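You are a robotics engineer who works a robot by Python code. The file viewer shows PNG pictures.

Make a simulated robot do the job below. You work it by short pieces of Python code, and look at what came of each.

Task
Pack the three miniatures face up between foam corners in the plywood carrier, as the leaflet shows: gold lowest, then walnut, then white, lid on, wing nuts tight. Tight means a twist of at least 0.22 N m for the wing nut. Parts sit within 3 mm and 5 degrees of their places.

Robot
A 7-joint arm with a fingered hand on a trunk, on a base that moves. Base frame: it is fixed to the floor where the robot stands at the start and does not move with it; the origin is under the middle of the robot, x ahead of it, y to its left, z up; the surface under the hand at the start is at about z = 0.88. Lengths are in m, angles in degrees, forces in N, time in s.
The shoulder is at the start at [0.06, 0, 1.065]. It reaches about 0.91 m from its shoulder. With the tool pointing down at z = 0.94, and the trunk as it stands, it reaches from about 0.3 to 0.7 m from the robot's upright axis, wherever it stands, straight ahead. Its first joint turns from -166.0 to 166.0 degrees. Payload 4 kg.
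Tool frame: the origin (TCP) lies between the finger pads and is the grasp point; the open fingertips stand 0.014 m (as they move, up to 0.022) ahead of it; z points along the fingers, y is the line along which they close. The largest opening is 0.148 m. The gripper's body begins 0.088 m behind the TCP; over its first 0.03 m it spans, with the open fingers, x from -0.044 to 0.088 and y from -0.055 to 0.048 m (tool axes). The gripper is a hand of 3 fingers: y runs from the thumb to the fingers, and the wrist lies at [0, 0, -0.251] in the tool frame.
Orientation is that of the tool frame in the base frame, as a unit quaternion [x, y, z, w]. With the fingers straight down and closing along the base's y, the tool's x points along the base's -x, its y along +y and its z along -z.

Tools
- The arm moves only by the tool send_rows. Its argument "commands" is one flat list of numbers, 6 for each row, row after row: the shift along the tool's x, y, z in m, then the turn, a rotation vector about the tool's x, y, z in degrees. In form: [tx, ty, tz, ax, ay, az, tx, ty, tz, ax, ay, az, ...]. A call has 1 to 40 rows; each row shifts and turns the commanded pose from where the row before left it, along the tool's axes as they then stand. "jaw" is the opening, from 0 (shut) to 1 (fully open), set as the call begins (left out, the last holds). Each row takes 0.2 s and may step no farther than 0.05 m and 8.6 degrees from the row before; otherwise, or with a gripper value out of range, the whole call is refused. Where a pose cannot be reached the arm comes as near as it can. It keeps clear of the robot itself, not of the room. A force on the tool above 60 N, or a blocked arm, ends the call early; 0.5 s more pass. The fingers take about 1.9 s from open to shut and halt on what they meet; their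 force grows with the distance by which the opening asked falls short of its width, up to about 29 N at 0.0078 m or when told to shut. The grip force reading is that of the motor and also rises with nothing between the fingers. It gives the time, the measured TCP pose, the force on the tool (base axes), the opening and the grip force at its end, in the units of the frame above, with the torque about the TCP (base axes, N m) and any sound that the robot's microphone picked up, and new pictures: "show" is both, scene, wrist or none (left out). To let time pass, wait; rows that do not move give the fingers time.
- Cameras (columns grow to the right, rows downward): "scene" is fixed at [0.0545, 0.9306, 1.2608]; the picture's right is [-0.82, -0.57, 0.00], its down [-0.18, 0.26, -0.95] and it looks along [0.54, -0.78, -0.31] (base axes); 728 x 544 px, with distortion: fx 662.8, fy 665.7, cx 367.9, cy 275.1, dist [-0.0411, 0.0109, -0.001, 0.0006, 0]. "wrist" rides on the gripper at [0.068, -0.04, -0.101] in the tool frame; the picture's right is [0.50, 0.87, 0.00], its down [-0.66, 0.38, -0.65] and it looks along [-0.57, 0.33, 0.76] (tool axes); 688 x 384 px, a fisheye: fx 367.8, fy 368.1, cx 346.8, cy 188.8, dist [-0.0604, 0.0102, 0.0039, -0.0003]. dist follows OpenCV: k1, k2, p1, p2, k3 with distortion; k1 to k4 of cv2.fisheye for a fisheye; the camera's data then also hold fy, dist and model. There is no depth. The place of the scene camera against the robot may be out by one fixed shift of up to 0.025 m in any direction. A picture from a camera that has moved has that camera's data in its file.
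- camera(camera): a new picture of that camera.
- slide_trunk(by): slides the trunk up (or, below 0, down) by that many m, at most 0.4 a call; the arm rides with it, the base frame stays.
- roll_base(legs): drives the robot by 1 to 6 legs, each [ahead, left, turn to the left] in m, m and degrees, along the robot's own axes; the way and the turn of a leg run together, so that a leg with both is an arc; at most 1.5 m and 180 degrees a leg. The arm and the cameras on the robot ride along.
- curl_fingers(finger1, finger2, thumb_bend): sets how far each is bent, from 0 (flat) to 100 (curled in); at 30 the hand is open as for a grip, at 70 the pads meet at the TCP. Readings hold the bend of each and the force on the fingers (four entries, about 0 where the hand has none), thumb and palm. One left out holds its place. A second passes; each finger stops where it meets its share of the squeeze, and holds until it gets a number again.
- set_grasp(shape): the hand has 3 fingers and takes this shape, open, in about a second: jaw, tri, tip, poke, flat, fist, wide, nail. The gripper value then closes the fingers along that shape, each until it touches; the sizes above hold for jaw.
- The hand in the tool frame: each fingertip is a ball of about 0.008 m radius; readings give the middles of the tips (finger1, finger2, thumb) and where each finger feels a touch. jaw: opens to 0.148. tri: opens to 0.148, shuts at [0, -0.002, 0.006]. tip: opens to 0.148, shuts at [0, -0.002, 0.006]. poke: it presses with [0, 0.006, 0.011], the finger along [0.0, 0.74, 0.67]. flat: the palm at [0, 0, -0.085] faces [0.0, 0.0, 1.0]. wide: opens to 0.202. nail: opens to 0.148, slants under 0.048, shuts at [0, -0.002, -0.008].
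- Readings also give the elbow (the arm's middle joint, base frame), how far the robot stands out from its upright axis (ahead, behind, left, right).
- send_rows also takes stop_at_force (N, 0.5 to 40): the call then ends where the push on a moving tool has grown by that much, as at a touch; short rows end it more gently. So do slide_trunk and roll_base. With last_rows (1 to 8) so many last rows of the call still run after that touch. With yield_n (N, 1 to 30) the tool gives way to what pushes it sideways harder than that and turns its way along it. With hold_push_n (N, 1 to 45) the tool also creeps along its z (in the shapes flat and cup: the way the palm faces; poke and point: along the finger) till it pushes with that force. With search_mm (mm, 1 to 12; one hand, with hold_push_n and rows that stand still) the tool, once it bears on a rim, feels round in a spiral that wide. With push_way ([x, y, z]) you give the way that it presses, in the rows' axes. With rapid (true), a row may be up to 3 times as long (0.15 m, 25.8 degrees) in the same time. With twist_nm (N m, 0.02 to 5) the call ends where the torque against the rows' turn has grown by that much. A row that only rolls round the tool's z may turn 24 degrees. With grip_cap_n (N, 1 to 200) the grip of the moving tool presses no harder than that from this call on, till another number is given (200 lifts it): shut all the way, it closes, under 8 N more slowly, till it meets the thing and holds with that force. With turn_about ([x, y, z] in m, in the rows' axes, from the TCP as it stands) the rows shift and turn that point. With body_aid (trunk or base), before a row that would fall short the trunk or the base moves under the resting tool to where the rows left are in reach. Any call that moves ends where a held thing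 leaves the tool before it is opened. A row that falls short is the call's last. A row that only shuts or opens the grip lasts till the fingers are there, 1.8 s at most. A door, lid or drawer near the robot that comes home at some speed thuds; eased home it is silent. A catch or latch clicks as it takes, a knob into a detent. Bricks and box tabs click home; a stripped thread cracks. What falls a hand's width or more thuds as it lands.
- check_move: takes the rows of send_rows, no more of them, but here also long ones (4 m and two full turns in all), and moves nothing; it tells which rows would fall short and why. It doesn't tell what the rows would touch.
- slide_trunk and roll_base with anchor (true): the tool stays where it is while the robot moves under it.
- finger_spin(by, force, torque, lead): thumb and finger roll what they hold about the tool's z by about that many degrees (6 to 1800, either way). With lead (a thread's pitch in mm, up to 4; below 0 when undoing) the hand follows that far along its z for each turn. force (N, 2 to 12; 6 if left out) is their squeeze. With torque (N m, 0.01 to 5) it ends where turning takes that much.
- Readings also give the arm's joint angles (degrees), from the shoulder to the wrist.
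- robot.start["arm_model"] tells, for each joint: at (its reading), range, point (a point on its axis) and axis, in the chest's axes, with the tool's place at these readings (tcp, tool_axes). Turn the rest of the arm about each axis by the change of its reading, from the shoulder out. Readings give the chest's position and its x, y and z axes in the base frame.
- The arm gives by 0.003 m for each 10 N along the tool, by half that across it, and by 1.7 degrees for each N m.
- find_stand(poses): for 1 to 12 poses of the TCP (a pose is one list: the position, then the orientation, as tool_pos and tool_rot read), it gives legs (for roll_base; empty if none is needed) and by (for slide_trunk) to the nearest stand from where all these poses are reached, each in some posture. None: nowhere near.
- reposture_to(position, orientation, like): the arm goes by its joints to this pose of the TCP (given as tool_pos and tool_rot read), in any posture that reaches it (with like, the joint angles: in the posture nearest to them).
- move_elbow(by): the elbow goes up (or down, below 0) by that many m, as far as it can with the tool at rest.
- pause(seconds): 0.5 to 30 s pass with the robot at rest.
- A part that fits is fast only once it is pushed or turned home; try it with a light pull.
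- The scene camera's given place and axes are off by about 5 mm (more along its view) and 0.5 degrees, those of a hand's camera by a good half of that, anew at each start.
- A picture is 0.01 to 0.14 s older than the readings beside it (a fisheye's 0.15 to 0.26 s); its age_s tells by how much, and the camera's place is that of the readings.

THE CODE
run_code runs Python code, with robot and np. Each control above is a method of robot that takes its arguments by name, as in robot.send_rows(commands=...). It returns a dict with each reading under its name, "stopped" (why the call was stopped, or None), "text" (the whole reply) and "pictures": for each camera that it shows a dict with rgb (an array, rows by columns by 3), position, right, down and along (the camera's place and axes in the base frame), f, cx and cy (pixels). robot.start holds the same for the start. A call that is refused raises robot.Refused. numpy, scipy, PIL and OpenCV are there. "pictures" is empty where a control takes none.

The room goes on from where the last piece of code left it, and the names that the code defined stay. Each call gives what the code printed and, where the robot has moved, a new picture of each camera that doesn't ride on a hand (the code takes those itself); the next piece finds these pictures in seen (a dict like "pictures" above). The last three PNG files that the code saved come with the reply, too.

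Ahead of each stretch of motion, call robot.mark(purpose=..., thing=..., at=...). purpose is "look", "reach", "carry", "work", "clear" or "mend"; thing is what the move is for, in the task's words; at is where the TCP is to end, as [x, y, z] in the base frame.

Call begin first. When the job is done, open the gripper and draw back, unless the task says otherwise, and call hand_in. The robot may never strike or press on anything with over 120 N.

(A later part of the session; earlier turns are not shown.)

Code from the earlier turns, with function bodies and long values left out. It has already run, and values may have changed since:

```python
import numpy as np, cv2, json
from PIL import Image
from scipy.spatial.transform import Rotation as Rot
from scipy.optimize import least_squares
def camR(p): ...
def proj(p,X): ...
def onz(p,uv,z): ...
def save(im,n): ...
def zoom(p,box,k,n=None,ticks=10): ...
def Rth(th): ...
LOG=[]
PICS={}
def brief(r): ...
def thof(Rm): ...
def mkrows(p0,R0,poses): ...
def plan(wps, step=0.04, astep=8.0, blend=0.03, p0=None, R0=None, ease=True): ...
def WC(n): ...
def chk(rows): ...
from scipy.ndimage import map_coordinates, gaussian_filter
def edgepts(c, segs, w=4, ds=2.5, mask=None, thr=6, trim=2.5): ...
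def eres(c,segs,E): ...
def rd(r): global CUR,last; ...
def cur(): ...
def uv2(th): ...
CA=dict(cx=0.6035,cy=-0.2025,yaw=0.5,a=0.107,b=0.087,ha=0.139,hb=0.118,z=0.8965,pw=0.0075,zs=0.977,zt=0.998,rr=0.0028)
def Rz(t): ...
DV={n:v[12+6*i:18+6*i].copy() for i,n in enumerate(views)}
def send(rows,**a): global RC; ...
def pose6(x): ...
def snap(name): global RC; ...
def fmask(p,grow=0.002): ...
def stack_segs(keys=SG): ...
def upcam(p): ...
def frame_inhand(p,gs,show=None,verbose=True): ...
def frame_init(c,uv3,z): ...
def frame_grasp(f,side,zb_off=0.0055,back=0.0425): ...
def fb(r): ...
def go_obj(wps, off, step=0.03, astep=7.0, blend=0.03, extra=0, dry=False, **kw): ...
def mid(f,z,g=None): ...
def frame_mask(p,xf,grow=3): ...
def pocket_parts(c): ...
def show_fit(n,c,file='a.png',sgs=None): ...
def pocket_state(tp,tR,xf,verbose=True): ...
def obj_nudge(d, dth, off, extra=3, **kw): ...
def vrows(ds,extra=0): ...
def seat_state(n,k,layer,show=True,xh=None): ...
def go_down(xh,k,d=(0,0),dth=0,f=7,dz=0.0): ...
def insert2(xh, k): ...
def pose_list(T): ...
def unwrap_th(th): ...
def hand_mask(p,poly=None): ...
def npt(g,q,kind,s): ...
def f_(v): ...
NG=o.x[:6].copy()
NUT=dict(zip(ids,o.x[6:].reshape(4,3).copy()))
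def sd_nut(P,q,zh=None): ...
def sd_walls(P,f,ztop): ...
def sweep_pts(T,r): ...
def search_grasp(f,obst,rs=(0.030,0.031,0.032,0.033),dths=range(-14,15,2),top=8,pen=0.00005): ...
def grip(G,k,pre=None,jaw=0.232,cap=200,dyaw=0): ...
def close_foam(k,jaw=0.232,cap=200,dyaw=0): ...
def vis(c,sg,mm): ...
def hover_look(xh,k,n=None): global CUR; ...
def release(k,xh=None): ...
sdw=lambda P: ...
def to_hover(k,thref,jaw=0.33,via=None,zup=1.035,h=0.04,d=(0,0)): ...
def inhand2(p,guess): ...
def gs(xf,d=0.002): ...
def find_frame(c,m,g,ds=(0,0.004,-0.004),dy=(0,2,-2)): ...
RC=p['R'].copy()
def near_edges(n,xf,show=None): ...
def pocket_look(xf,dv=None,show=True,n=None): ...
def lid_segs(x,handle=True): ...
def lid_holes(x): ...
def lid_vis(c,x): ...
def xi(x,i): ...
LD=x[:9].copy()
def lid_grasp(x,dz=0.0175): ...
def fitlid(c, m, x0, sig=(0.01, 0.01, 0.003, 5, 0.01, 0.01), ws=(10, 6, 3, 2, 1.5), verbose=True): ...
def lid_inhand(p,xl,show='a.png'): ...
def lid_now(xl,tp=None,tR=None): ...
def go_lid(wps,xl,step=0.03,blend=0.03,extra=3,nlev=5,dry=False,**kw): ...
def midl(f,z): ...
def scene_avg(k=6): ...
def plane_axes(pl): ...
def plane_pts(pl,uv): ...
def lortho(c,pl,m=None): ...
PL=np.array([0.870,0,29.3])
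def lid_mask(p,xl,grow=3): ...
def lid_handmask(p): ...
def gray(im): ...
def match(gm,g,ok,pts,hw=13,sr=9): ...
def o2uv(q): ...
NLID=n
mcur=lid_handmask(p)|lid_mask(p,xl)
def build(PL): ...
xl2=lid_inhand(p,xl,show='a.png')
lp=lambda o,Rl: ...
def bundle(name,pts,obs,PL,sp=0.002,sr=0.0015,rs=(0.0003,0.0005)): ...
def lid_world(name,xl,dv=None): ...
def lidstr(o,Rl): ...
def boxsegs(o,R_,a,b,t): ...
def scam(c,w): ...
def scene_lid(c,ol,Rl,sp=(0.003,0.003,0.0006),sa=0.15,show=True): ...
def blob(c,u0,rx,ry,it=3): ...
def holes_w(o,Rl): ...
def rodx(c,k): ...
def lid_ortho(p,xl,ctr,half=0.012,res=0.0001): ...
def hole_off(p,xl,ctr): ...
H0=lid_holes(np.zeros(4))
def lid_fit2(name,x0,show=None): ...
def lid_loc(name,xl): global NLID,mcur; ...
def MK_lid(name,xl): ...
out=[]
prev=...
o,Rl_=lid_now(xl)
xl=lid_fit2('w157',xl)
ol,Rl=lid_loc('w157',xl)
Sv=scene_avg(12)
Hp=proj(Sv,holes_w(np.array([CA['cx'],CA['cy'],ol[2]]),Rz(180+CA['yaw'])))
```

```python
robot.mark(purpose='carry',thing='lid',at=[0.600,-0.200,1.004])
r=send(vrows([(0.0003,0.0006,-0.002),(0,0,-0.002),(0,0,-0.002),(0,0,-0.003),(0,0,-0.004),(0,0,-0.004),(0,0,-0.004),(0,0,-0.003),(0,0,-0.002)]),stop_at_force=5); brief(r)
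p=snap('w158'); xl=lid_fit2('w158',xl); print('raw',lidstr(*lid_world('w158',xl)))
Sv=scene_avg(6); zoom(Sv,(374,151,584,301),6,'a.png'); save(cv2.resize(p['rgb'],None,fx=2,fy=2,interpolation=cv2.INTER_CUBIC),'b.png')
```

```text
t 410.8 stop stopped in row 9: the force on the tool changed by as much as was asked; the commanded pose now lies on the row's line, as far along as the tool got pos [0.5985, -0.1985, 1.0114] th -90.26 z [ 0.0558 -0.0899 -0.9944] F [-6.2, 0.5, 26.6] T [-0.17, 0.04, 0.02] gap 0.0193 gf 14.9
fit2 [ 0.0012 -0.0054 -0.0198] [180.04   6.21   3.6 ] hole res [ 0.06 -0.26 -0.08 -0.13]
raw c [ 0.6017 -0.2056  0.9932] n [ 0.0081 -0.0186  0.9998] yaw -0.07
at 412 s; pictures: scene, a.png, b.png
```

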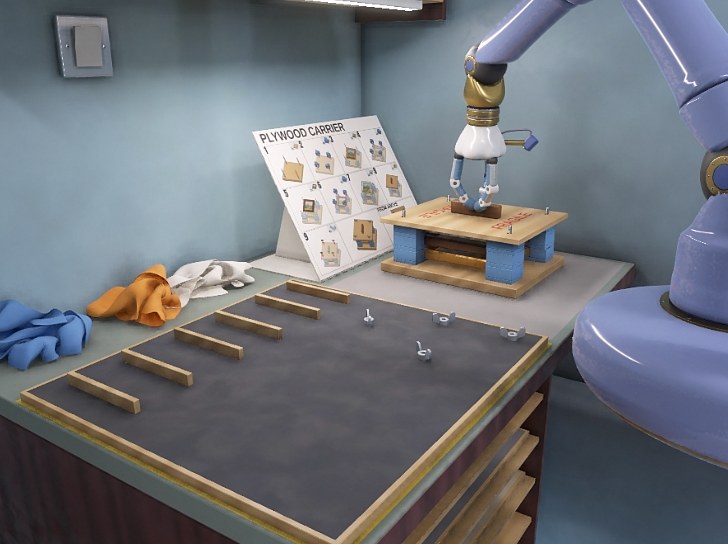

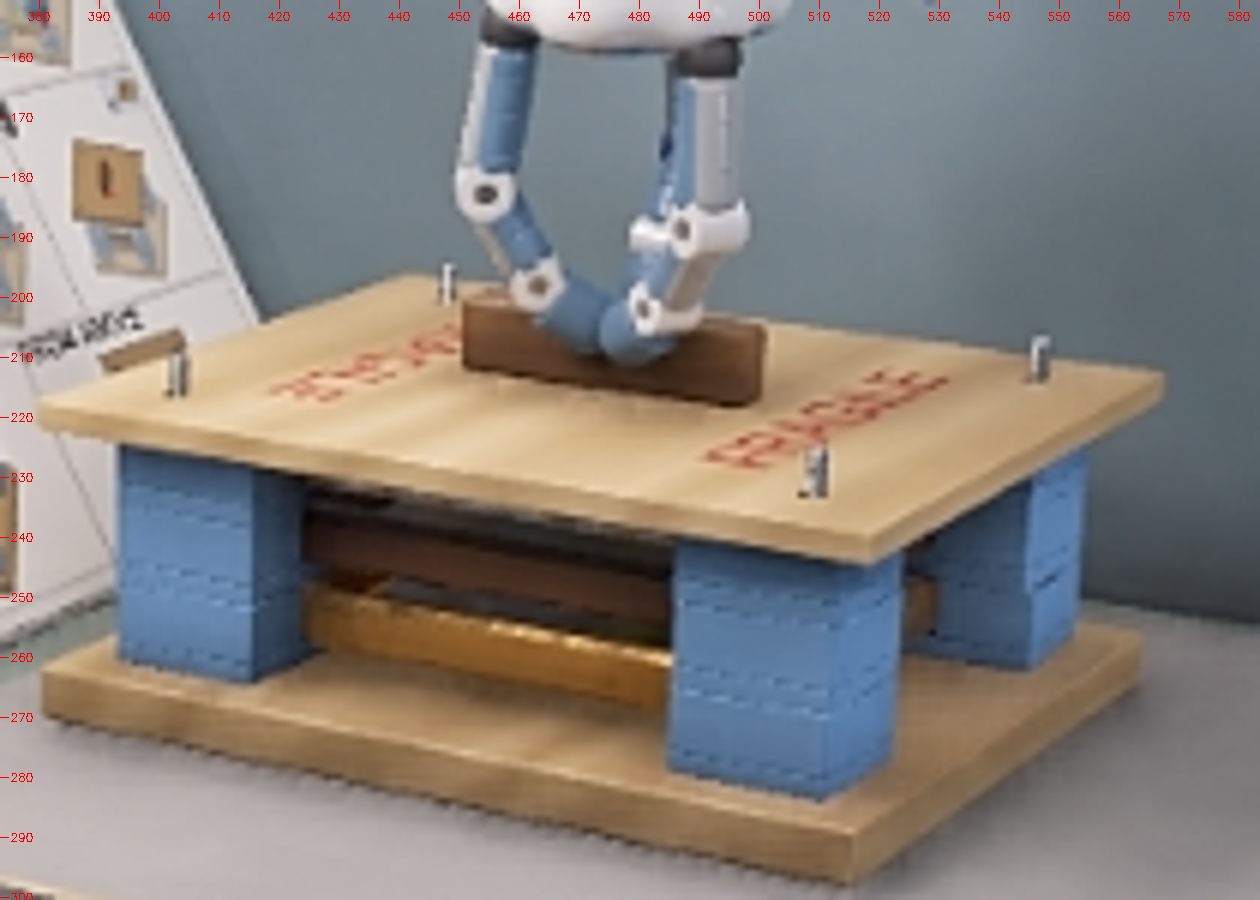

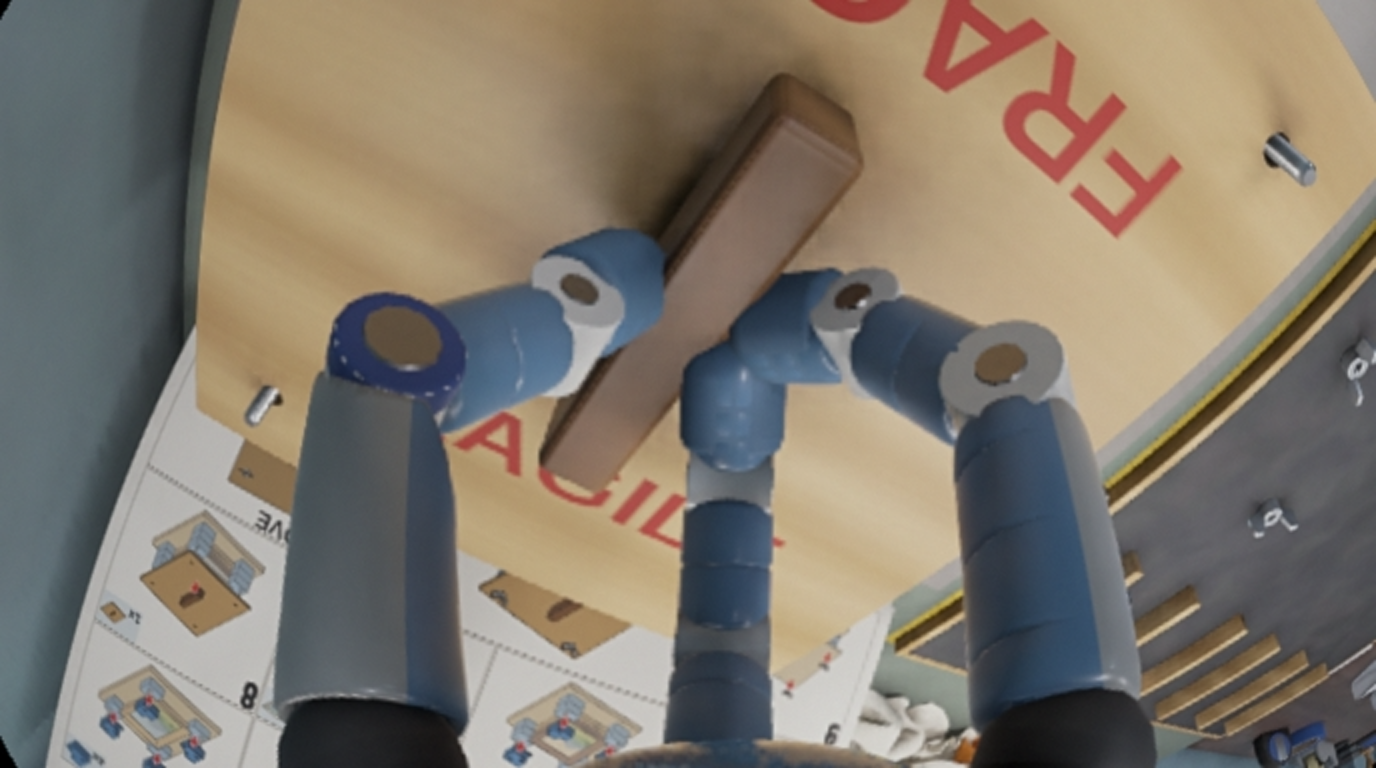

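```python
print(last['text'])
robot.mark(purpose='clear',thing='lid',at=[0.598,-0.195,1.07])
r=send(vrows([(0,0,0.003),(0,0,0.003),(0,0,0.004),(0,0,0.008),(0,0,0.014),(0,0.002,0.018)],extra=1),jaw=0.36); brief(r)
p=snap('w159'); save(cv2.resize(p['rgb'],None,fx=2,fy=2,interpolation=cv2.INTER_CUBIC),'b.png')
Sv=scene_avg(6); zoom(Sv,(374,151,584,301),6,'a.png');
```

```text
time_s: 410.8
tool_pos: [0.5985, -0.1985, 1.0114]
tool_rot: [0.001, 0.999, -0.045, 0.028]
ft_force: [-6.2, 0.5, 26.6]
wrist_torque: [-0.17, 0.04, 0.02]
finger_gap: 0.0193
gripper_force: 14.9
shape: jaw
bend: [71.0, 72.0, 64.0]
finger forces: [0.0, 0.0, 0.0, 0.1, 0.0, 0.0]
fingertips: [[0.0058, 0.0088, 0.0019], [-0.0042, 0.0074, 0.0011], [0.0003, -0.0168, 0.0049]]
joint angles: [27.4, 34.3, 0.5, 88.8, -4.4, 51.8, -114.4]
elbow: [0.3259, -0.0461, 1.4041]
joints allow a turn about the tool's z of: [330.0, -90.0]
trunk travel left (down, up): [-0.584, 0.006]
robot x, y, heading: [0.0697, 0.0574, -0.3]
stands out: [0.577, 0.324, 0.33, 0.318]
chest position: [0.0711, 0.0573, 1.1497]
chest axes: [[1.0, -0.0019, 0.0012], [0.0019, 1.0, -0.0004], [-0.0012, 0.0004, 1.0]]
stopped in row 9: the force on the tool changed by as much as was asked; the commanded pose now lies on the row's line, as far along as the tool got
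t 413.5 stop None pos [0.5985, -0.1943, 1.054] th -90.36 z [ 0.0517 -0.086  -0.995 ] F [-0.5, -0.1, 0.9] T [0.02, 0.03, -0.01] gap 0.0554 gf 0.0
at 414 s; pictures: scene, b.png, a.png
```

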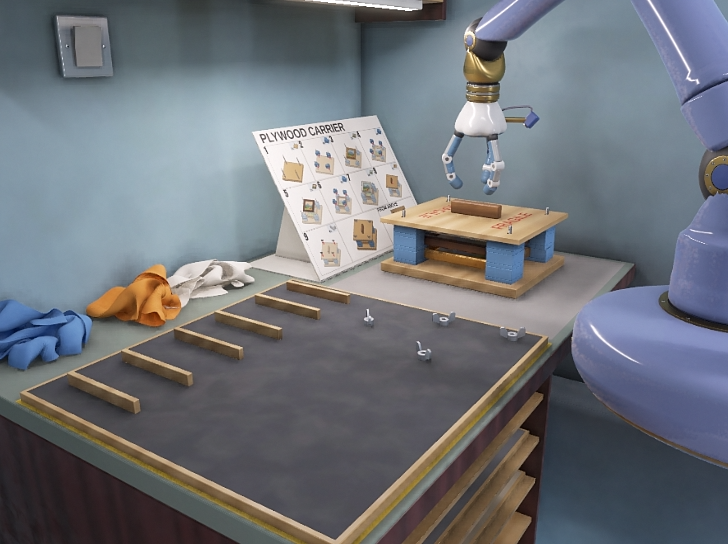

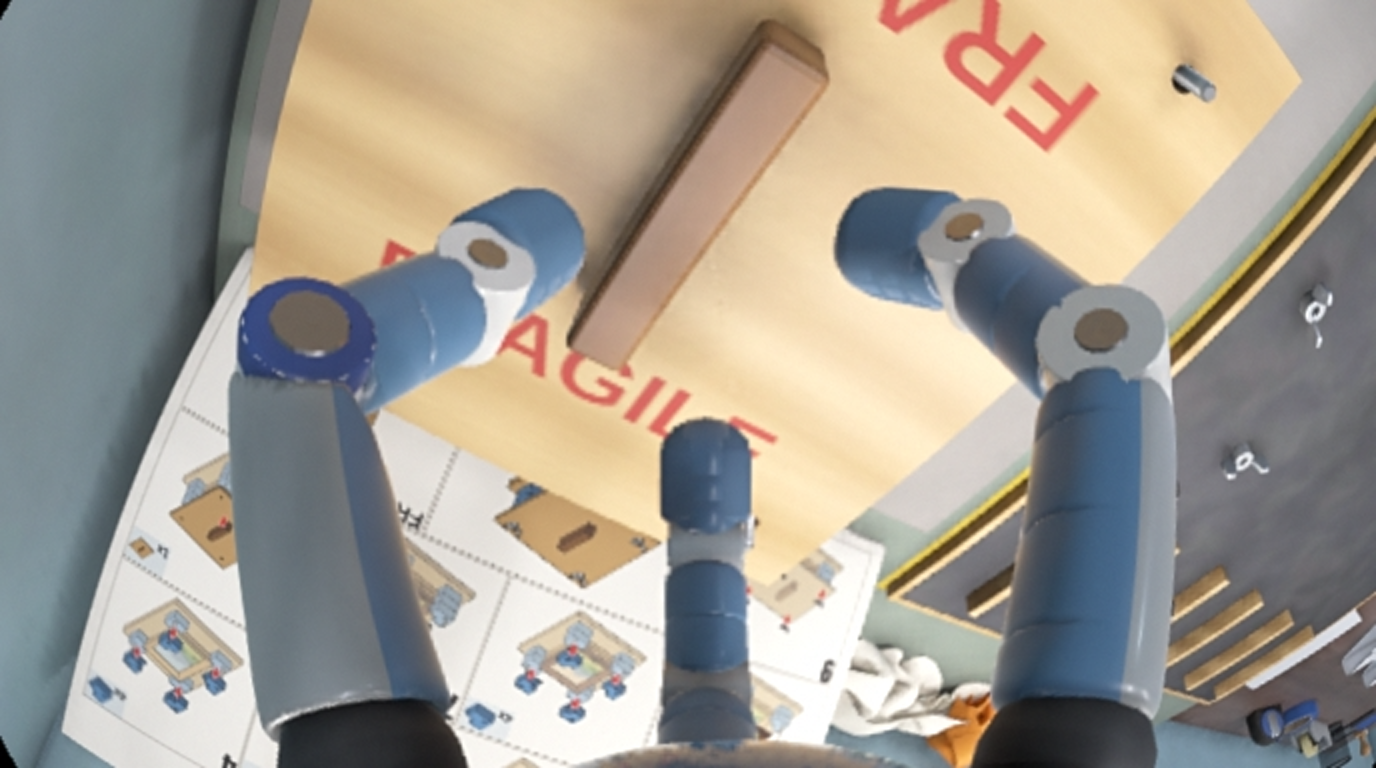

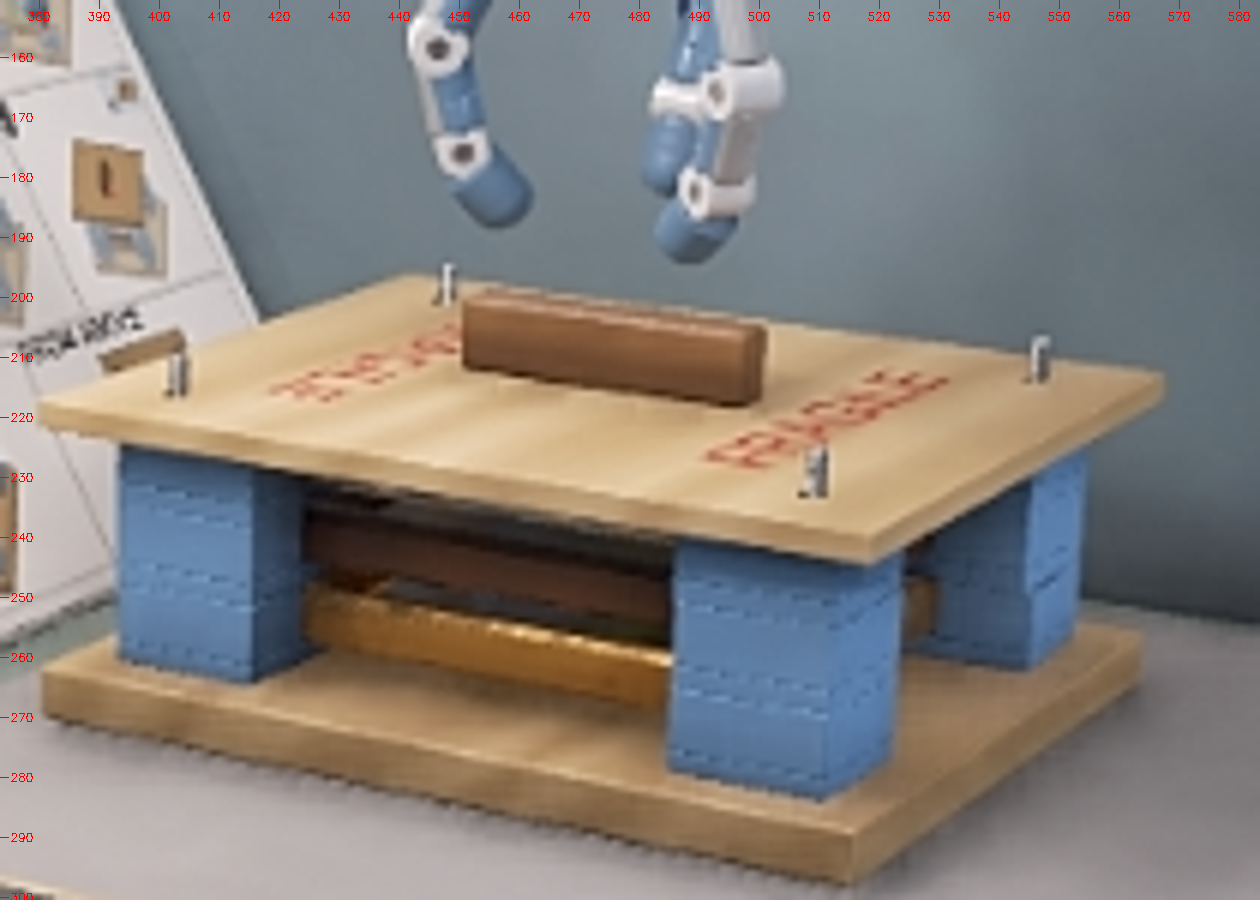

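```python
print(NG); print(NUT)
o2,R2=scene_lid(Sv,np.array([CA['cx'],CA['cy'],0.983]),Rz(180+CA['yaw']),sp=(0.0007,0.0007,0.003),sa=1,show=False)
# closest views of the nuts
best=[]
for n,p in PICS.items():
    c=WC(n)
    for k,q in NUT.items():
        P=np.array([q[0],q[1],0.897]); d=P-c['position']
        if d@camR(c)[2]<0.02: continue
        u=proj(c,P[None])[0]
        if 25<u[0]<660 and 25<u[1]<345:
            best.append((np.linalg.norm(d),n,k,u,np.degrees(np.arcsin(-d[2]/np.linalg.norm(d)))))
best.sort(key=lambda t:t[0]); ims=[]
for d,n,k,u,el in best:
    m=fmask(PICS[n],grow=0.002)
    if m[int(u[1])-12:int(u[1])+12,int(u[0])-12:int(u[0])+12].any(): continue
    hw=int(0.028/d*368); im=np.array(Image.fromarray(PICS[n]['rgb']).crop((int(u[0])-hw,int(u[1])-hw,int(u[0])+hw,int(u[1])+hw)).resize((330,330),Image.BICUBIC)); cv2.putText(im,'%s %s d%.2f el%.0f'%(n,k,d,el),(3,14),0,0.5,(255,255,0),1); ims.append(im)
    if len(ims)==12: break
save(np.vstack([np.hstack(ims[i:i+4]) for i in(0,4,8)]),'a.png')
zoom(PICS['w158'],(615,50,675,110),12,'b.png')
im,ok=lortho(WC('w7'),PL); save(cv2.resize(im,None,fx=1.5,fy=1.5),'c.png')
```

```text
[ 0.89679603  0.00980454  0.01128677  0.01715821  0.01780702 -0.00101572]
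{'N1': array([  0.46530249,   0.22838654, -29.90205316]), 'N2': array([  0.59410043,   0.17128995, -49.00928332]), 'N3': array([ 0.50196963,  0.10670377, 47.07386832]), 'N3b': array([ 0.50180949,  0.10526295, 41.66495431])}
cam [ 0.071  0.003 -0.06 ] [ 1.9 -3.2  0.9] tb 0.0166 tl 0.0084 rr 0.0040 d [-0.13  0.42 -0.63] sd [0.31 0.62 0.25] rot [ 0.01 -0.05  0.1 ]
scene c [ 0.6039 -0.2046  0.9824] n [-8.e-04 -2.e-04  1.e+00] yaw -0.42
board [(0, 91, 0.02), (1, 90, -0.08), (2, 38, -0.69), (3, 38, 0.26), (4, 4, 1.09), (5, 3, 0.11), (6, 7, 0.19), (7, 4, -0.01), (8, 4, -0.65), (9, 5, -0.12), (10, 4, -0.3), (11, 5, -0.06), (12, 4, -0.51)]
lid [(0, 92, -0.04), (1, 92, 0.04), (2, 35, 0.08), (3, 36, -0.1), (4, 42, 0.03), (5, 43, -0.02)]
at 414 s; pictures: a.png, b.png, c.png
```

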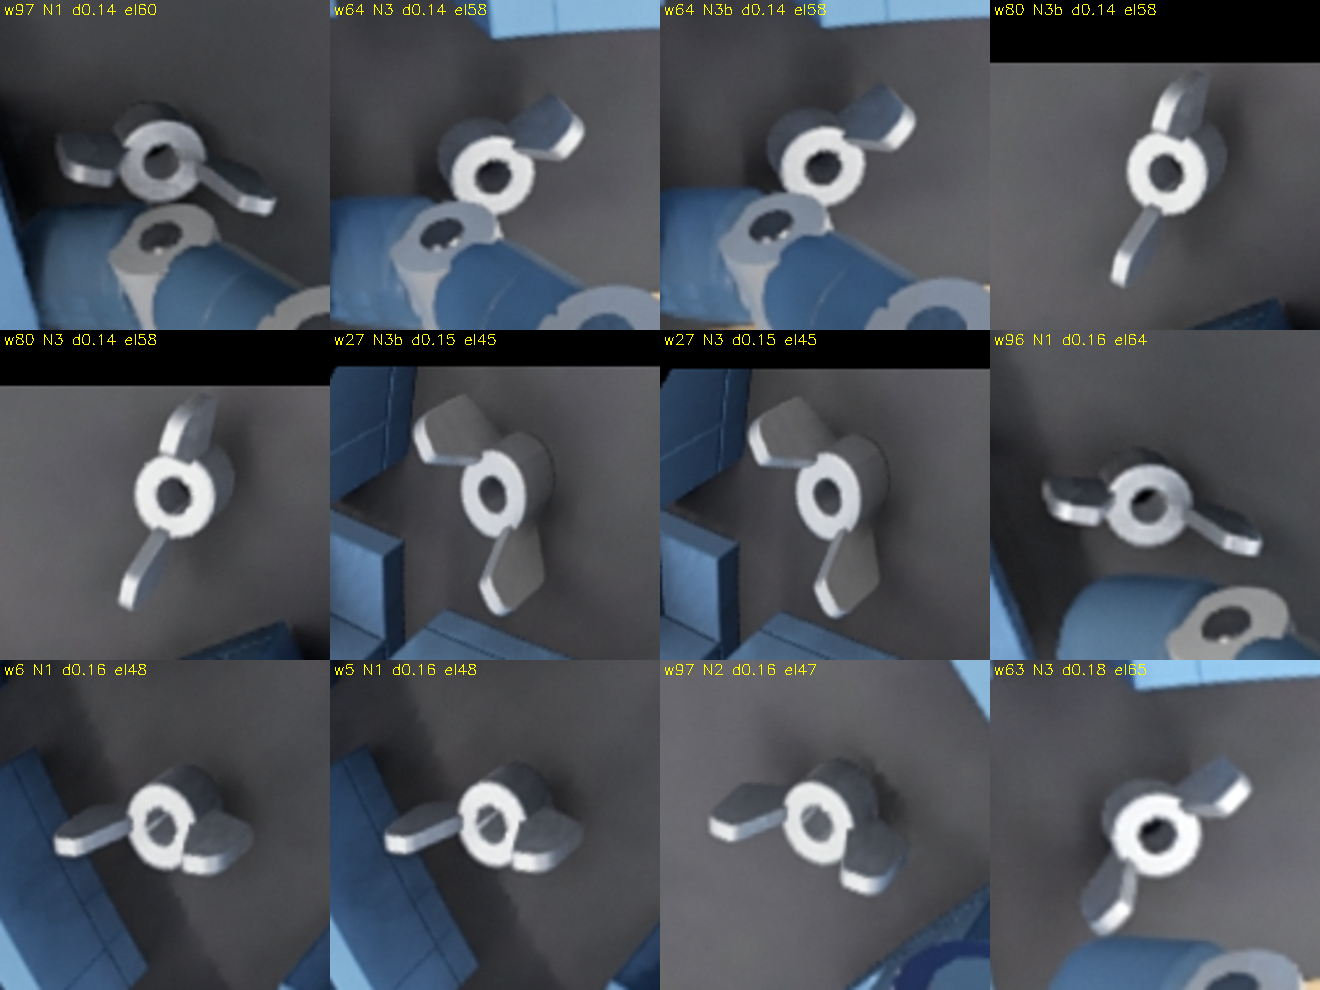

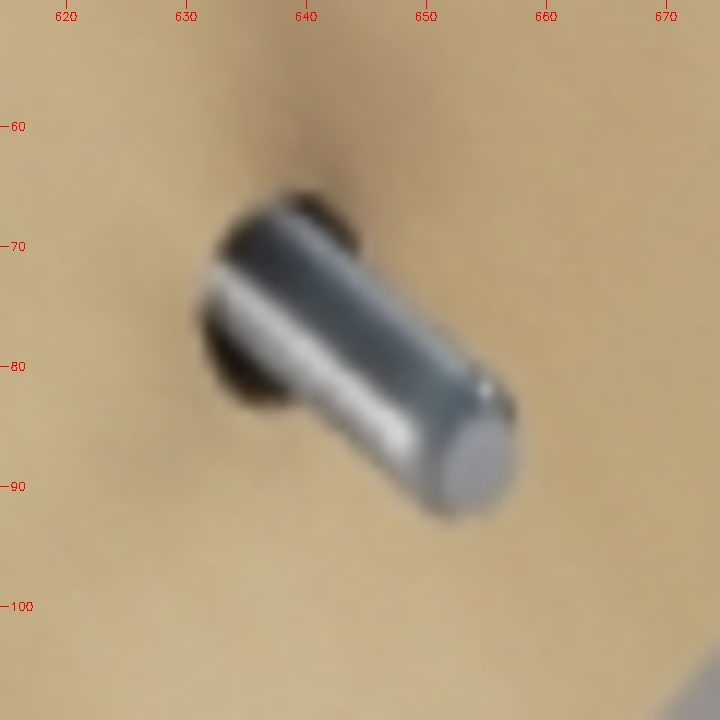

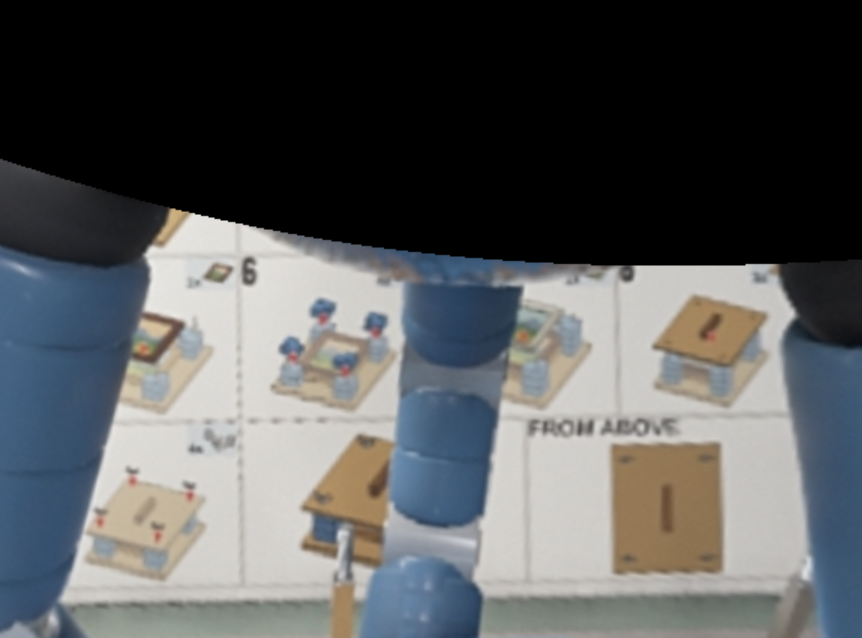

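```python
seenr=set()
for l in LOG:
    if 'fingertips' in l and l.get('gripper_force',0)<7:
        T=np.array(l['fingertips']); key=(l['shape'],round(l['finger_gap'],3))
        if key in seenr or l['finger_gap']>0.07: continue
        seenr.add(key); print(l['time_s'],key,l['gripper_force'],T.round(4).tolist(),l['bend'])
```

```text
5.6 ('jaw', 0.05) 0.1 [[0.0294, 0.0172, 0.0059], [-0.0283, 0.0172, 0.0062], [0.0005, -0.0332, 0.0057]] [56.0, 56.0, 56.0]
9.6 ('jaw', 0.051) 0.0 [[0.0294, 0.0172, 0.0059], [-0.0293, 0.0157, 0.006], [0.0005, -0.0332, 0.0057]] [56.0, 56.0, 56.0]
24.9 ('jaw', 0.041) 6.1 [[0.0219, 0.0124, 0.0049], [-0.0201, 0.0114, 0.0047], [0.0002, -0.0281, 0.0057]] [61.0, 62.0, 58.0]
31.1 ('jaw', 0.048) 0.1 [[0.028, 0.0172, 0.0063], [-0.0278, 0.0169, 0.0064], [-0.0006, -0.0326, 0.0053]] [57.0, 57.0, 57.0]
33.5 ('jaw', 0.049) 0.1 [[0.028, 0.0172, 0.0063], [-0.0278, 0.0169, 0.0064], [0.0006, -0.0322, 0.0059]] [57.0, 57.0, 57.0]
54.2 ('jaw', 0.047) 0.1 [[0.0259, 0.0165, 0.0064], [-0.0272, 0.0157, 0.0058], [0.0006, -0.032, 0.0052]] [57.0, 57.0, 57.0]
61.0 ('jaw', 0.036) 0.0 [[0.0222, 0.0137, 0.006], [-0.0231, 0.0131, 0.0063], [-0.0003, -0.0265, 0.0056]] [60.0, 60.0, 60.0]
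62.9 ('jaw', 0.069) 0.1 [[0.0367, 0.0212, 0.0057], [-0.0375, 0.0211, 0.0061], [-0.0003, -0.0438, 0.006]] [51.0, 51.0, 51.0]
68.3 ('jaw', 0.052) 0.2 [[0.0309, 0.0175, 0.0055], [-0.0305, 0.0163, 0.0059], [-0.0004, -0.0338, 0.0057]] [55.0, 55.0, 56.0]
174.1 ('jaw', 0.053) 0.1 [[0.0285, 0.0148, 0.0061], [-0.0296, 0.0166, 0.0065], [0.0006, -0.0356, 0.0059]] [56.0, 56.0, 55.0]
180.2 ('jaw', 0.045) 0.1 [[0.0262, 0.015, 0.0057], [-0.0256, 0.0154, 0.0059], [0.0003, -0.0301, 0.006]] [58.0, 58.0, 58.0]
229.1 ('jaw', 0.035) 4.0 [[0.0223, 0.0116, 0.0046], [-0.0196, 0.0112, 0.0047], [0.0006, -0.0249, 0.0063]] [61.0, 62.0, 60.0]
230.4 ('jaw', 0.034) 1.0 [[0.0228, 0.0135, 0.0051], [-0.0207, 0.0126, 0.0062], [0.0006, -0.0249, 0.0063]] [60.0, 61.0, 61.0]
235.0 ('jaw', 0.033) 0.5 [[0.0221, 0.0125, 0.0058], [-0.0207, 0.0126, 0.0062], [0.0006, -0.0249, 0.0063]] [61.0, 61.0, 61.0]
310.9 ('jaw', 0.044) 0.0 [[0.0262, 0.0147, 0.0057], [-0.0261, 0.0138, 0.0063], [-0.0001, -0.03, 0.0058]] [58.0, 58.0, 58.0]
413.5 ('jaw', 0.055) 0.0 [[0.0295, 0.0169, 0.0061], [-0.0299, 0.0177, 0.0055], [0.0003, -0.0344, 0.0053]] [56.0, 56.0, 55.0]
at 414 s; pictures: none, as the robot has not moved
```

```python
def go2(wps,jaw=None,step=0.04,astep=8.0,blend=0.03,extra=0,nlev=4,dry=False,**kw):
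    p0,R0,ps=plan(wps,step,astep,blend,p0=cur()[0],R0=RC)
    tilt=Rot.from_matrix(R0@Rth(thof(R0)).T).as_rotvec()
    poses=[(q,Rot.from_rotvec(tilt*max(0,1-(i+1)/min(nlev,len(ps)))).as_matrix()@Q) for i,(q,Q) in enumerate(ps)]
    rows=mkrows(p0,R0,poses)+[0.0]*6*extra; ok,t=chk(rows[:240])
    if dry or not ok: print(len(rows)//6,t); return
    if jaw is not None: kw['jaw']=float(jaw)
    for i in range(0,len(rows),240):
        r=send(rows[i:i+240],**kw)
        if r['stopped']: break
    brief(r); return r
# reach check for the nut nearest to the robot
go2([(0.45,0.0,1.03,-90),(0.395,0.10,0.95,-90),(0.395,0.10,0.90,-90)],dry=True)
q=NUT['N3b']; th=q[2]-90; g=q[:2]-0.0012*uv2(th)[:2]
robot.mark(purpose='reach',thing='wing nut',at=[g[0],g[1],0.901])
r=go2([(0.535,-0.01,1.035,-64),(g[0],g[1],0.965,th),(g[0],g[1],0.930,th)],jaw=0.21,step=0.04,astep=7,blend=0.04,extra=2)
p=snap('w160'); save(cv2.resize(p['rgb'],None,fx=2,fy=2,interpolation=cv2.INTER_CUBIC),'a.png'); print(last['fingertips'])
```

```text
12 every row is in reach
fingertips at the last pose, as now bent (base frame): [[0.368, 0.118, 0.896], [0.428, 0.118, 0.896], [0.398, 0.066, 0.897]]
t 416.3 stop None pos [0.5029, 0.1056, 0.9299] th -48.67 z [ 5.0e-04  4.4e-03 -1.0e+00] F [-0.4, -0.1, 0.1] T [0.03, 0.02, 0.01] gap 0.032 gf 0.1
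[[0.02, 0.0117, 0.0048], [-0.0202, 0.012, 0.0054], [0.0003, -0.024, 0.0068]]
at 416 s; pictures: scene, a.png
```

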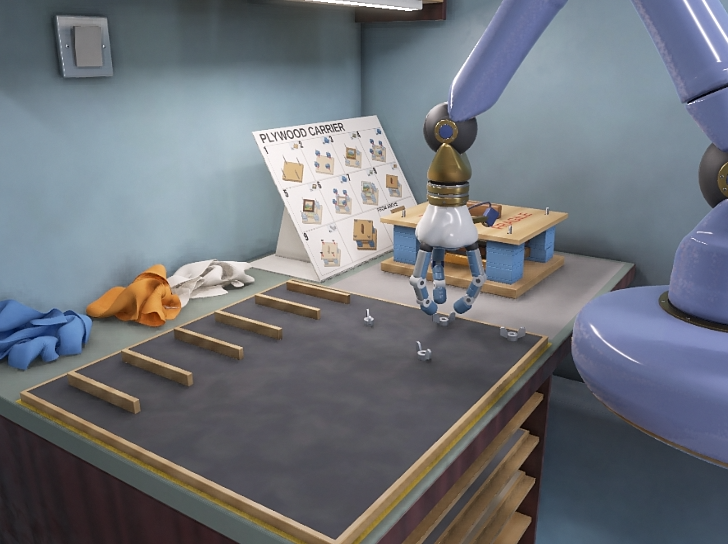

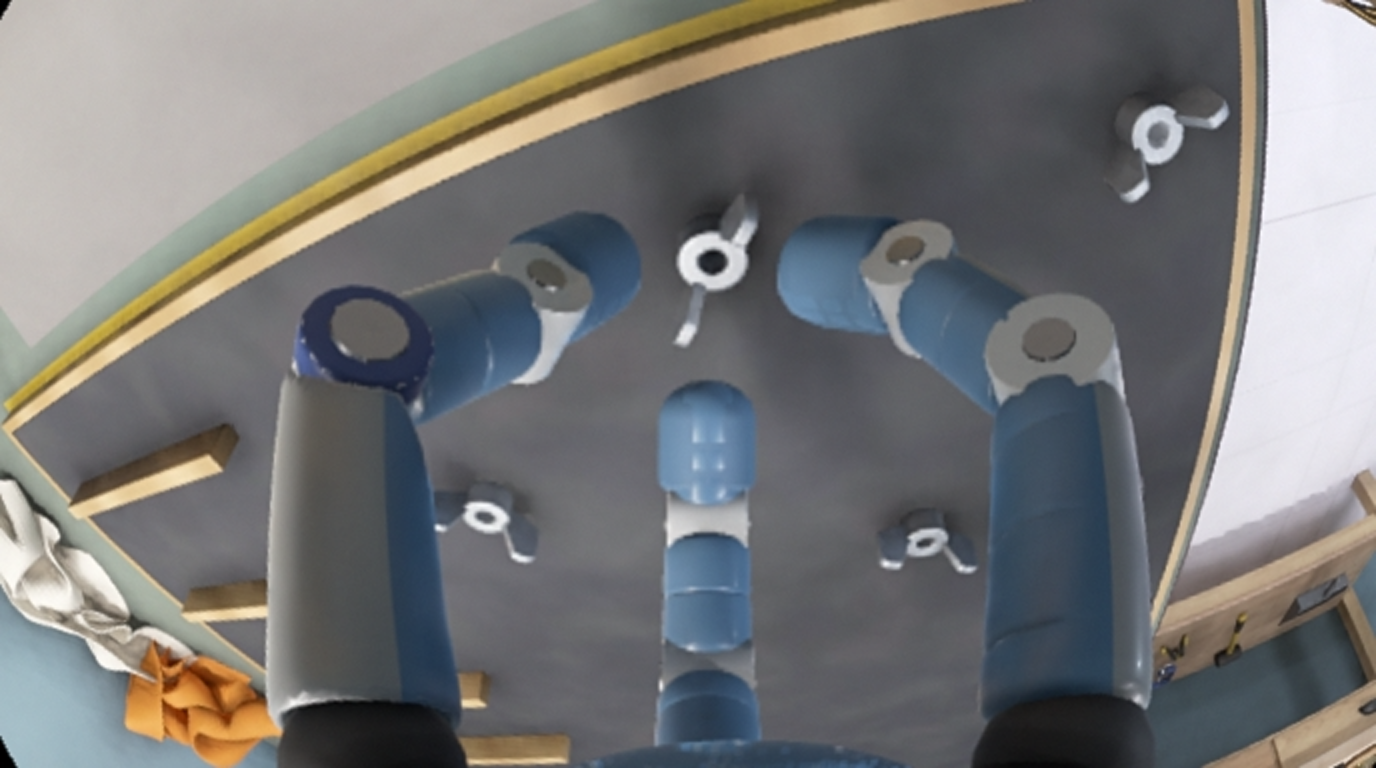

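```python
def ptedges(c,X,T,w=3,mask=None,thr=5):
    img=c['rgb'].astype(np.float32); H,Wd=img.shape[:2]; offs=np.arange(-w-1.5,w+1.51,0.25)
    u=proj(c,X); tg=proj(c,X+T*1e-4)-u; tg/=np.linalg.norm(tg,axis=1,keepdims=True); n=np.c_[-tg[:,1],tg[:,0]]
    Pp=u[:,None,None,:]+offs[None,:,None,None]*n[:,None,None,:]+np.array([-0.7,0,0.7])[None,None,:,None]*tg[:,None,None,:]
    pr=np.stack([map_coordinates(img[...,ch],[Pp[...,1],Pp[...,0]],order=1,mode='nearest').mean(2) for ch in range(3)],-1)
    g=np.linalg.norm(gaussian_filter(pr,(0,2.0,0),order=(0,1,0),mode='nearest'),axis=2)*4/1.732; out=[]
    for j in range(len(X)):
        x,y=u[j]
        if not(3<x<Wd-4 and 3<y<H-4) or (mask is not None and mask[int(round(y)),int(round(x))]): continue
        gg=g[j]; pk=[k for k in range(5,len(offs)-5) if gg[k]>=gg[k-1] and gg[k]>gg[k+1] and gg[k]>thr]
        if not pk: continue
        k=max(pk,key=lambda k:gg[k]*np.exp(-0.5*(offs[k]/(0.8*w))**2)); dl=0.5*(gg[k-1]-gg[k+1])/(gg[k-1]-2*gg[k]+gg[k+1])
        out.append((j,u[j]+n[j]*(offs[k]+0.25*dl),n[j]))
    return np.array([o[0] for o in out],int),np.array([o[1] for o in out]).reshape(-1,2),np.array([o[2] for o in out]).reshape(-1,2)
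# nut model, origin at the middle of the hub's top face, x along the wings
NM=np.array([7.5,3.4,1.5, 6.3,0, 11.3,9.8, 17.2,9.8, 18.3,7.5, 17.8,-1.0, 7.9,-7.0, 8.0,9.8])*1e-3
def nut_pts(nm_,cl,fixed=None):
    # cl: camera place in the nut's frame; gives points, tangents, labels
    ro,ri,ht=nm_[:3]; pr=nm_[3:15].reshape(-1,2); rb,hh=nm_[15:17]; X=[];T=[];L=[]
    for a in np.radians(np.arange(5,360,10)):
        e=np.array([np.cos(a),np.sin(a),0]); t=np.array([-e[1],e[0],0])
        X+=[ro*e,rb*e-[0,0,hh]]; T+=[t,t]; L+=[0,2]
    for a in np.radians(np.arange(0,360,20)):
        e=np.array([np.cos(a),np.sin(a),0]); X.append(ri*e); T.append([-e[1],e[0],0]); L.append(1)
    for s in(1,-1):
        for sy in(1,-1):
            for i in range(5):
                A=np.array([s*pr[i,0],sy*ht,pr[i,1]]); B=np.array([s*pr[i+1,0],sy*ht,pr[i+1,1]]); k=[6,4,1,4,5][i]
                for t in (np.arange(k)+1)/(k+1): X.append(A+(B-A)*t); T.append((B-A)/np.linalg.norm(B-A)); L.append(3+i)
        for i in(1,3):
            for y in(-0.0004,0.0004): X.append([s*pr[i,0],y,pr[i,1]]); T.append([0,1,0]); L.append(8+(i>1))
    return np.array(X,float),np.array(T,float),np.array(L)
def nut_inside(P,nm_,eps=0.00025):
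    ro,ri,ht=nm_[:3]; pr=nm_[3:15].reshape(-1,2); rb,hh=nm_[15:17]; r=np.hypot(P[...,0],P[...,1]); z=P[...,2]
    ins=(z<-eps)&(z>-hh+eps)&(r<ro+(rb-ro)*(-z/hh)-eps)&(r>ri+eps); w=np.abs(P[...,1])<ht-eps; ax=np.abs(P[...,0])
    for i in range(6):
        A,B=pr[i],pr[(i+1)%6]; n=np.array([B[1]-A[1],-(B[0]-A[0])]); n/=np.linalg.norm(n); w&=((ax-A[0])*n[0]+(z-A[1])*n[1])>eps
    return ins|w
def nut_vis(nm_,cl):
    X,T,L=nut_pts(nm_,cl); d=cl-X; d/=np.linalg.norm(d,axis=1,keepdims=True); P=X[:,None]+d[:,None]*np.arange(0.0004,0.035,0.0003)[None,:,None]
    ok=~nut_inside(P,nm_).any(1); ok&=~((L==0)&(np.abs(X[:,1])<0.0022)); ok&=~((L==2)&((X[:,:2]*d[:,:2]).sum(1)<0)); return ok
def fitnut(c,x0,mask=None,sig=(0.005,0.005,0.00001,10,0.01,0.01),ws=(5,3,2,1.3),nm_=None,use=(0,1,3,4,5,6,7,8,9),verbose=True):
    nm_=NM if nm_ is None else nm_; x0=np.r_[x0,0,0][:6].astype(float); x=x0.copy(); X,T,L=nut_pts(nm_,None)
    for w_ in ws:
        Rn=pose6(x); ok=nut_vis(nm_,(c['position']-x[:3])@Rn)&np.isin(L,use if w_<4 else (0,1,4,8)); Xo=X[ok]; J,U,N=ptedges(c,Xo@Rn.T+x[:3],T[ok]@Rn.T,w_,mask)
        def f(x):
            e=((proj(c,Xo[J]@pose6(x).T+x[:3])-U)*N).sum(1)/(0.2*w_); return np.r_[0.6*np.sign(e)*np.sqrt(2*np.log1p(e*e/2)),(x-x0)/np.array(sig)]
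        o=least_squares(f,x,x_scale=[.001,.001,.001,3,3,3]); x=o.x
    e=((proj(c,Xo[J]@pose6(x).T+x[:3])-U)*N).sum(1); sd=np.sqrt(np.diag(np.linalg.inv(o.jac.T@o.jac)))
    if verbose: print('nut',x[:3].round(4),x[3:].round(1),'sd',(sd[:3]*1e3).round(2),sd[3:].round(1),'n',len(J),'med %.2f'%np.median(np.abs(e)))
    return x
def shownut(c,x,k=10,hw=None,nm_=None,extra=None,raw=False):
    nm_=NM if nm_ is None else nm_; u=proj(c,x[None,:3])[0]; hw=hw or int(0.026/np.linalg.norm(x[:3]-c['position'])*c['f']); k=max(2,int(round(330/hw)))
    x0,y0=int(u[0])-hw,int(u[1])-hw; im=np.array(Image.fromarray(c['rgb']).crop((x0,y0,x0+2*hw,y0+2*hw)).resize((2*hw*k,2*hw*k),Image.BICUBIC))
    X,T,L=nut_pts(nm_,None); Rn=pose6(x); ok=nut_vis(nm_,(c['position']-x[:3])@Rn)
    if not raw:
        for q in proj(c,X[ok]@Rn.T+x[:3]): cv2.circle(im,(int((q[0]-x0+0.5)*k),int((q[1]-y0+0.5)*k)),2,(255,0,0),-1)
    if extra is not None:
        for q in proj(c,extra): cv2.circle(im,(int((q[0]-x0+0.5)*k),int((q[1]-y0+0.5)*k)),2,(0,255,0),-1)
    return cv2.resize(im,(660,660))
c=WC('w160'); m=fmask(PICS['w160'],grow=0.0005)
P4=onz(c,np.array([1157/2,134/2]),0.8968); W4=[onz(c,np.array(u_)/2,0.9066) for u_ in((1217,118),(1134,194))]; print(P4,W4)
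P4=np.ravel(P4); dW=np.ravel(W4[0])-np.ravel(W4[1]); NUT['N4']=np.array([P4[0],P4[1],np.degrees(np.arctan2(dW[1],dW[0]))])
ims=[]; NX={}
for k in('N3b','N4','N1','N2'):
    q=NUT[k]; NX[k]=fitnut(c,[q[0],q[1],0.8968,q[2]],m); ims.append(shownut(c,NX[k]))
save(np.vstack([np.hstack(ims[:2]),np.hstack(ims[2:])]),'a.png')
```

```text
[[0.39277318 0.10218108 0.8968    ]] [array([[0.38118853, 0.09537815, 0.9066    ]]), array([[0.40542243, 0.1104639 , 0.9066    ]])]
nut [0.5015 0.1079 0.8968] [46.9 -0.  -0. ] sd [0.04 0.05 0.01] [0.2 0.  0. ] n 105 med 0.28
nut [0.3925 0.1023 0.8968] [-148.3   -0.    -0. ] sd [0.05 0.04 0.01] [0.3 0.  0. ] n 105 med 0.17
nut [0.4664 0.2297 0.8968] [-30.2   0.   -0. ] sd [0.07 0.12 0.01] [0.5 0.  0. ] n 86 med 0.31
nut [0.5958 0.1721 0.8968] [-48.5  -0.   -0. ] sd [0.07 0.08 0.01] [0.6 0.  0. ] n 112 med 0.37
at 416 s; pictures: a.png
```

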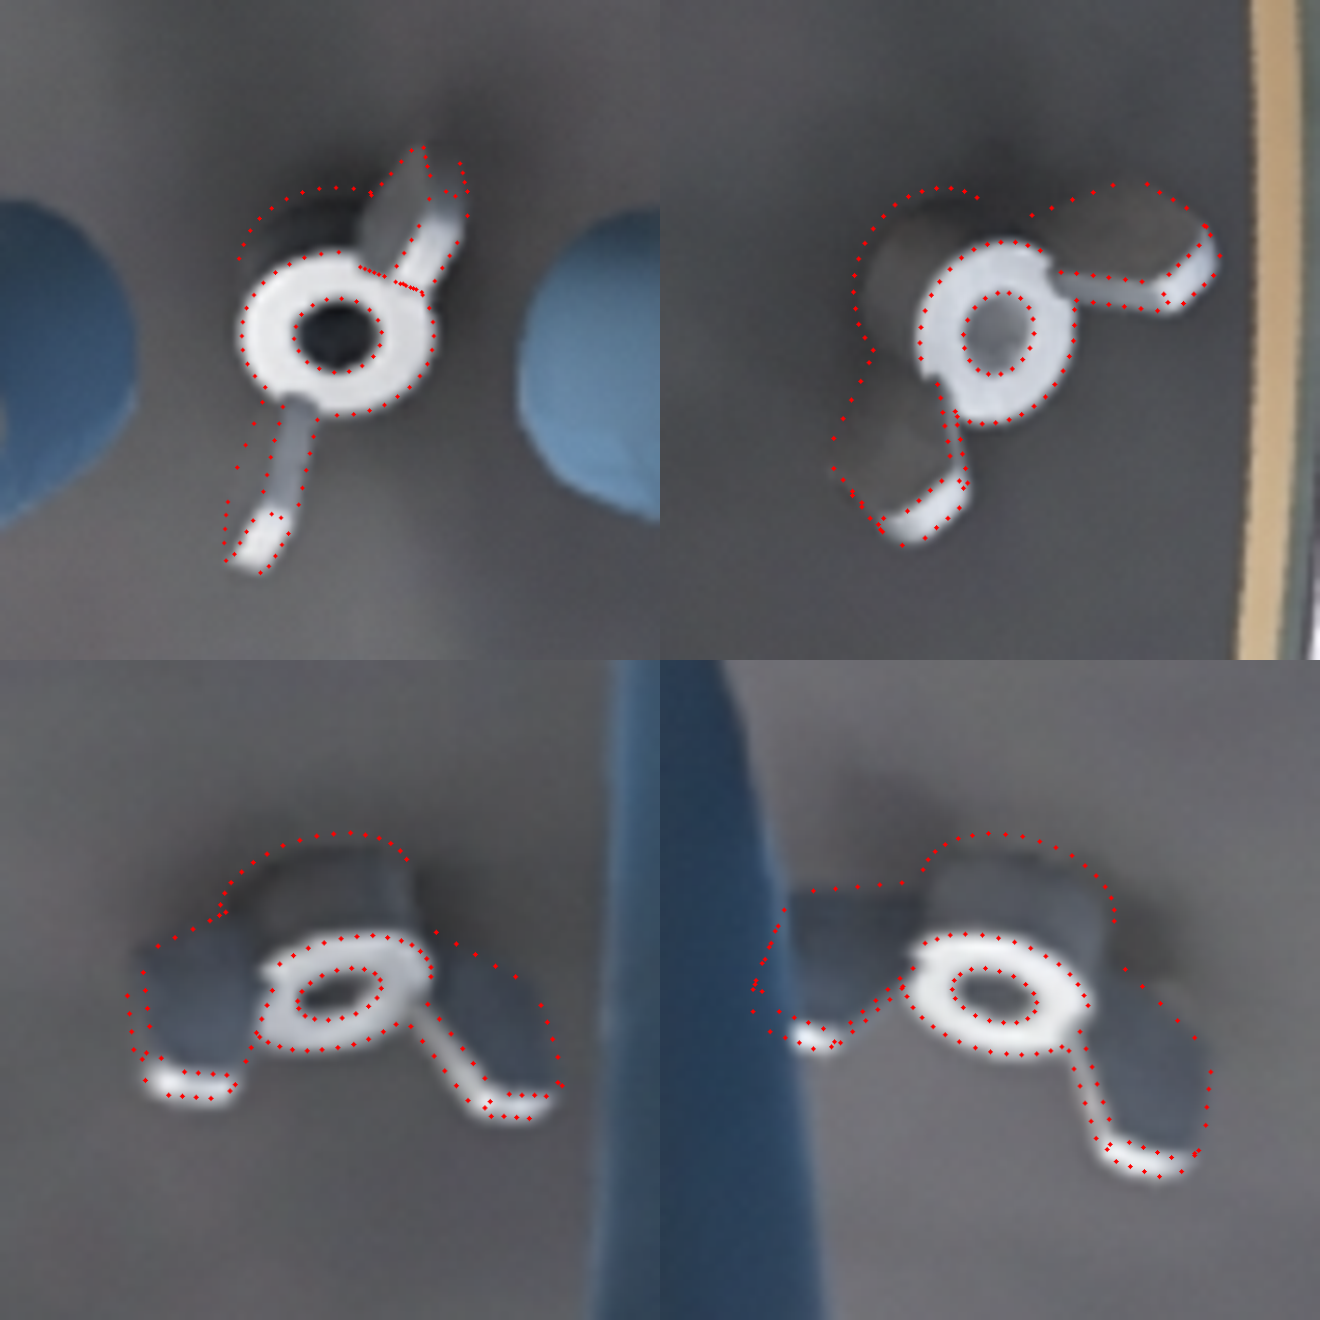

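```python
views=[('w160','N3b'),('w160','N4'),('w160','N1'),('w160','N2'),('w97','N1'),('w64','N3'),('w80','N3b'),('w27','N3'),('w96','N1'),('w6','N1'),('w97','N2'),('w63','N3')]
NM[15:17]=[0.0075,0.0085]
VC=[(WC(n),fmask(PICS[n],grow=0.002)) for n,k in views]
XS=[fitnut(c_,[NUT[k][0],NUT[k][1],0.8968,NUT[k][2]],m_,ws=(8,5,3,2),verbose=False) for (c_,m_),(n,k) in zip(VC,views)]
NM0=NM.copy()
for w_ in (2,1.5,1.2):
    X,T,L=nut_pts(NM,None); ED=[]
    for (c_,m_),x_ in zip(VC,XS):
        Rn=pose6(x_); ok=np.where(nut_vis(NM,(c_['position']-x_[:3])@Rn))[0]; J,U,N=ptedges(c_,X[ok]@Rn.T+x_[:3],T[ok]@Rn.T,w_,m_,thr=3); ED.append((ok[J],U,N))
    def f(z):
        X=nut_pts(z[:17],None)[0]; e=[]
        for i,((c_,m_),(J,U,N)) in enumerate(zip(VC,ED)):
            q=z[17+3*i:20+3*i]; e.append(((proj(c_,X[J]@Rz(q[2]).T+[q[0],q[1],0.8968])-U)*N).sum(1)/0.3)
        e=np.concatenate(e); return np.r_[np.sign(e)*np.sqrt(2*np.log1p(e*e/2)),(z[:17]-NM0)/np.r_[0.001,0.001,0.001,0.001,1e-6,[0.001]*12]]
    z0=np.r_[NM,np.concatenate([[x_[0],x_[1],x_[3]] for x_ in XS])]; o=least_squares(f,z0,x_scale=np.r_[[0.001]*17,[0.001,0.001,3]*len(XS)]); NM=o.x[:17].copy()
    XS=[np.r_[q[0],q[1],0.8968,q[2],0,0] for q in o.x[17:].reshape(-1,3)]
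print((NM*1e3).round(2),np.median(np.abs(o.fun)))
ims=[shownut(VC[i][0],XS[i]) for i in(0,5,7,10)]; save(np.vstack([np.hstack(ims[:2]),np.hstack(ims[2:])]),'a.png')
for k in NX: NX[k]=fitnut(c,NX[k],m,ws=(2,1.3))
print(fitnut(c,NX['N3b'],m,sig=(0.005,0.005,0.005,10,0.01,0.01),ws=(2,1.3)))
```

```text
[ 7.53  3.28  1.47  6.14  0.   11.02  9.93 16.02 10.19 18.16  8.09 17.98
 -1.62  7.44 -5.9   7.49  8.9 ] 0.6013297092322023
nut [0.5015 0.1079 0.8968] [46.9 -0.  -0. ] sd [0.04 0.04 0.01] [0.2 0.  0. ] n 107 med 0.18
nut [0.3926 0.1022 0.8968] [-148.1    0.    -0. ] sd [0.04 0.04 0.01] [0.2 0.  0. ] n 107 med 0.18
nut [0.4664 0.2294 0.8968] [-29.6   0.   -0. ] sd [0.07 0.11 0.01] [0.4 0.  0. ] n 92 med 0.30
nut [0.5957 0.172  0.8968] [-48.4  -0.   -0. ] sd [0.06 0.07 0.01] [0.5 0.  0. ] n 114 med 0.25
nut [0.5017 0.1084 0.8959] [46.8 -0.  -0. ] sd [0.09 0.31 0.51] [0.2 0.  0. ] n 108 med 0.17
[ 5.01675625e-01  1.08385206e-01  8.95948193e-01  4.68128293e+01
 -7.29925604e-04 -7.21705112e-05]
at 416 s; pictures: a.png
```

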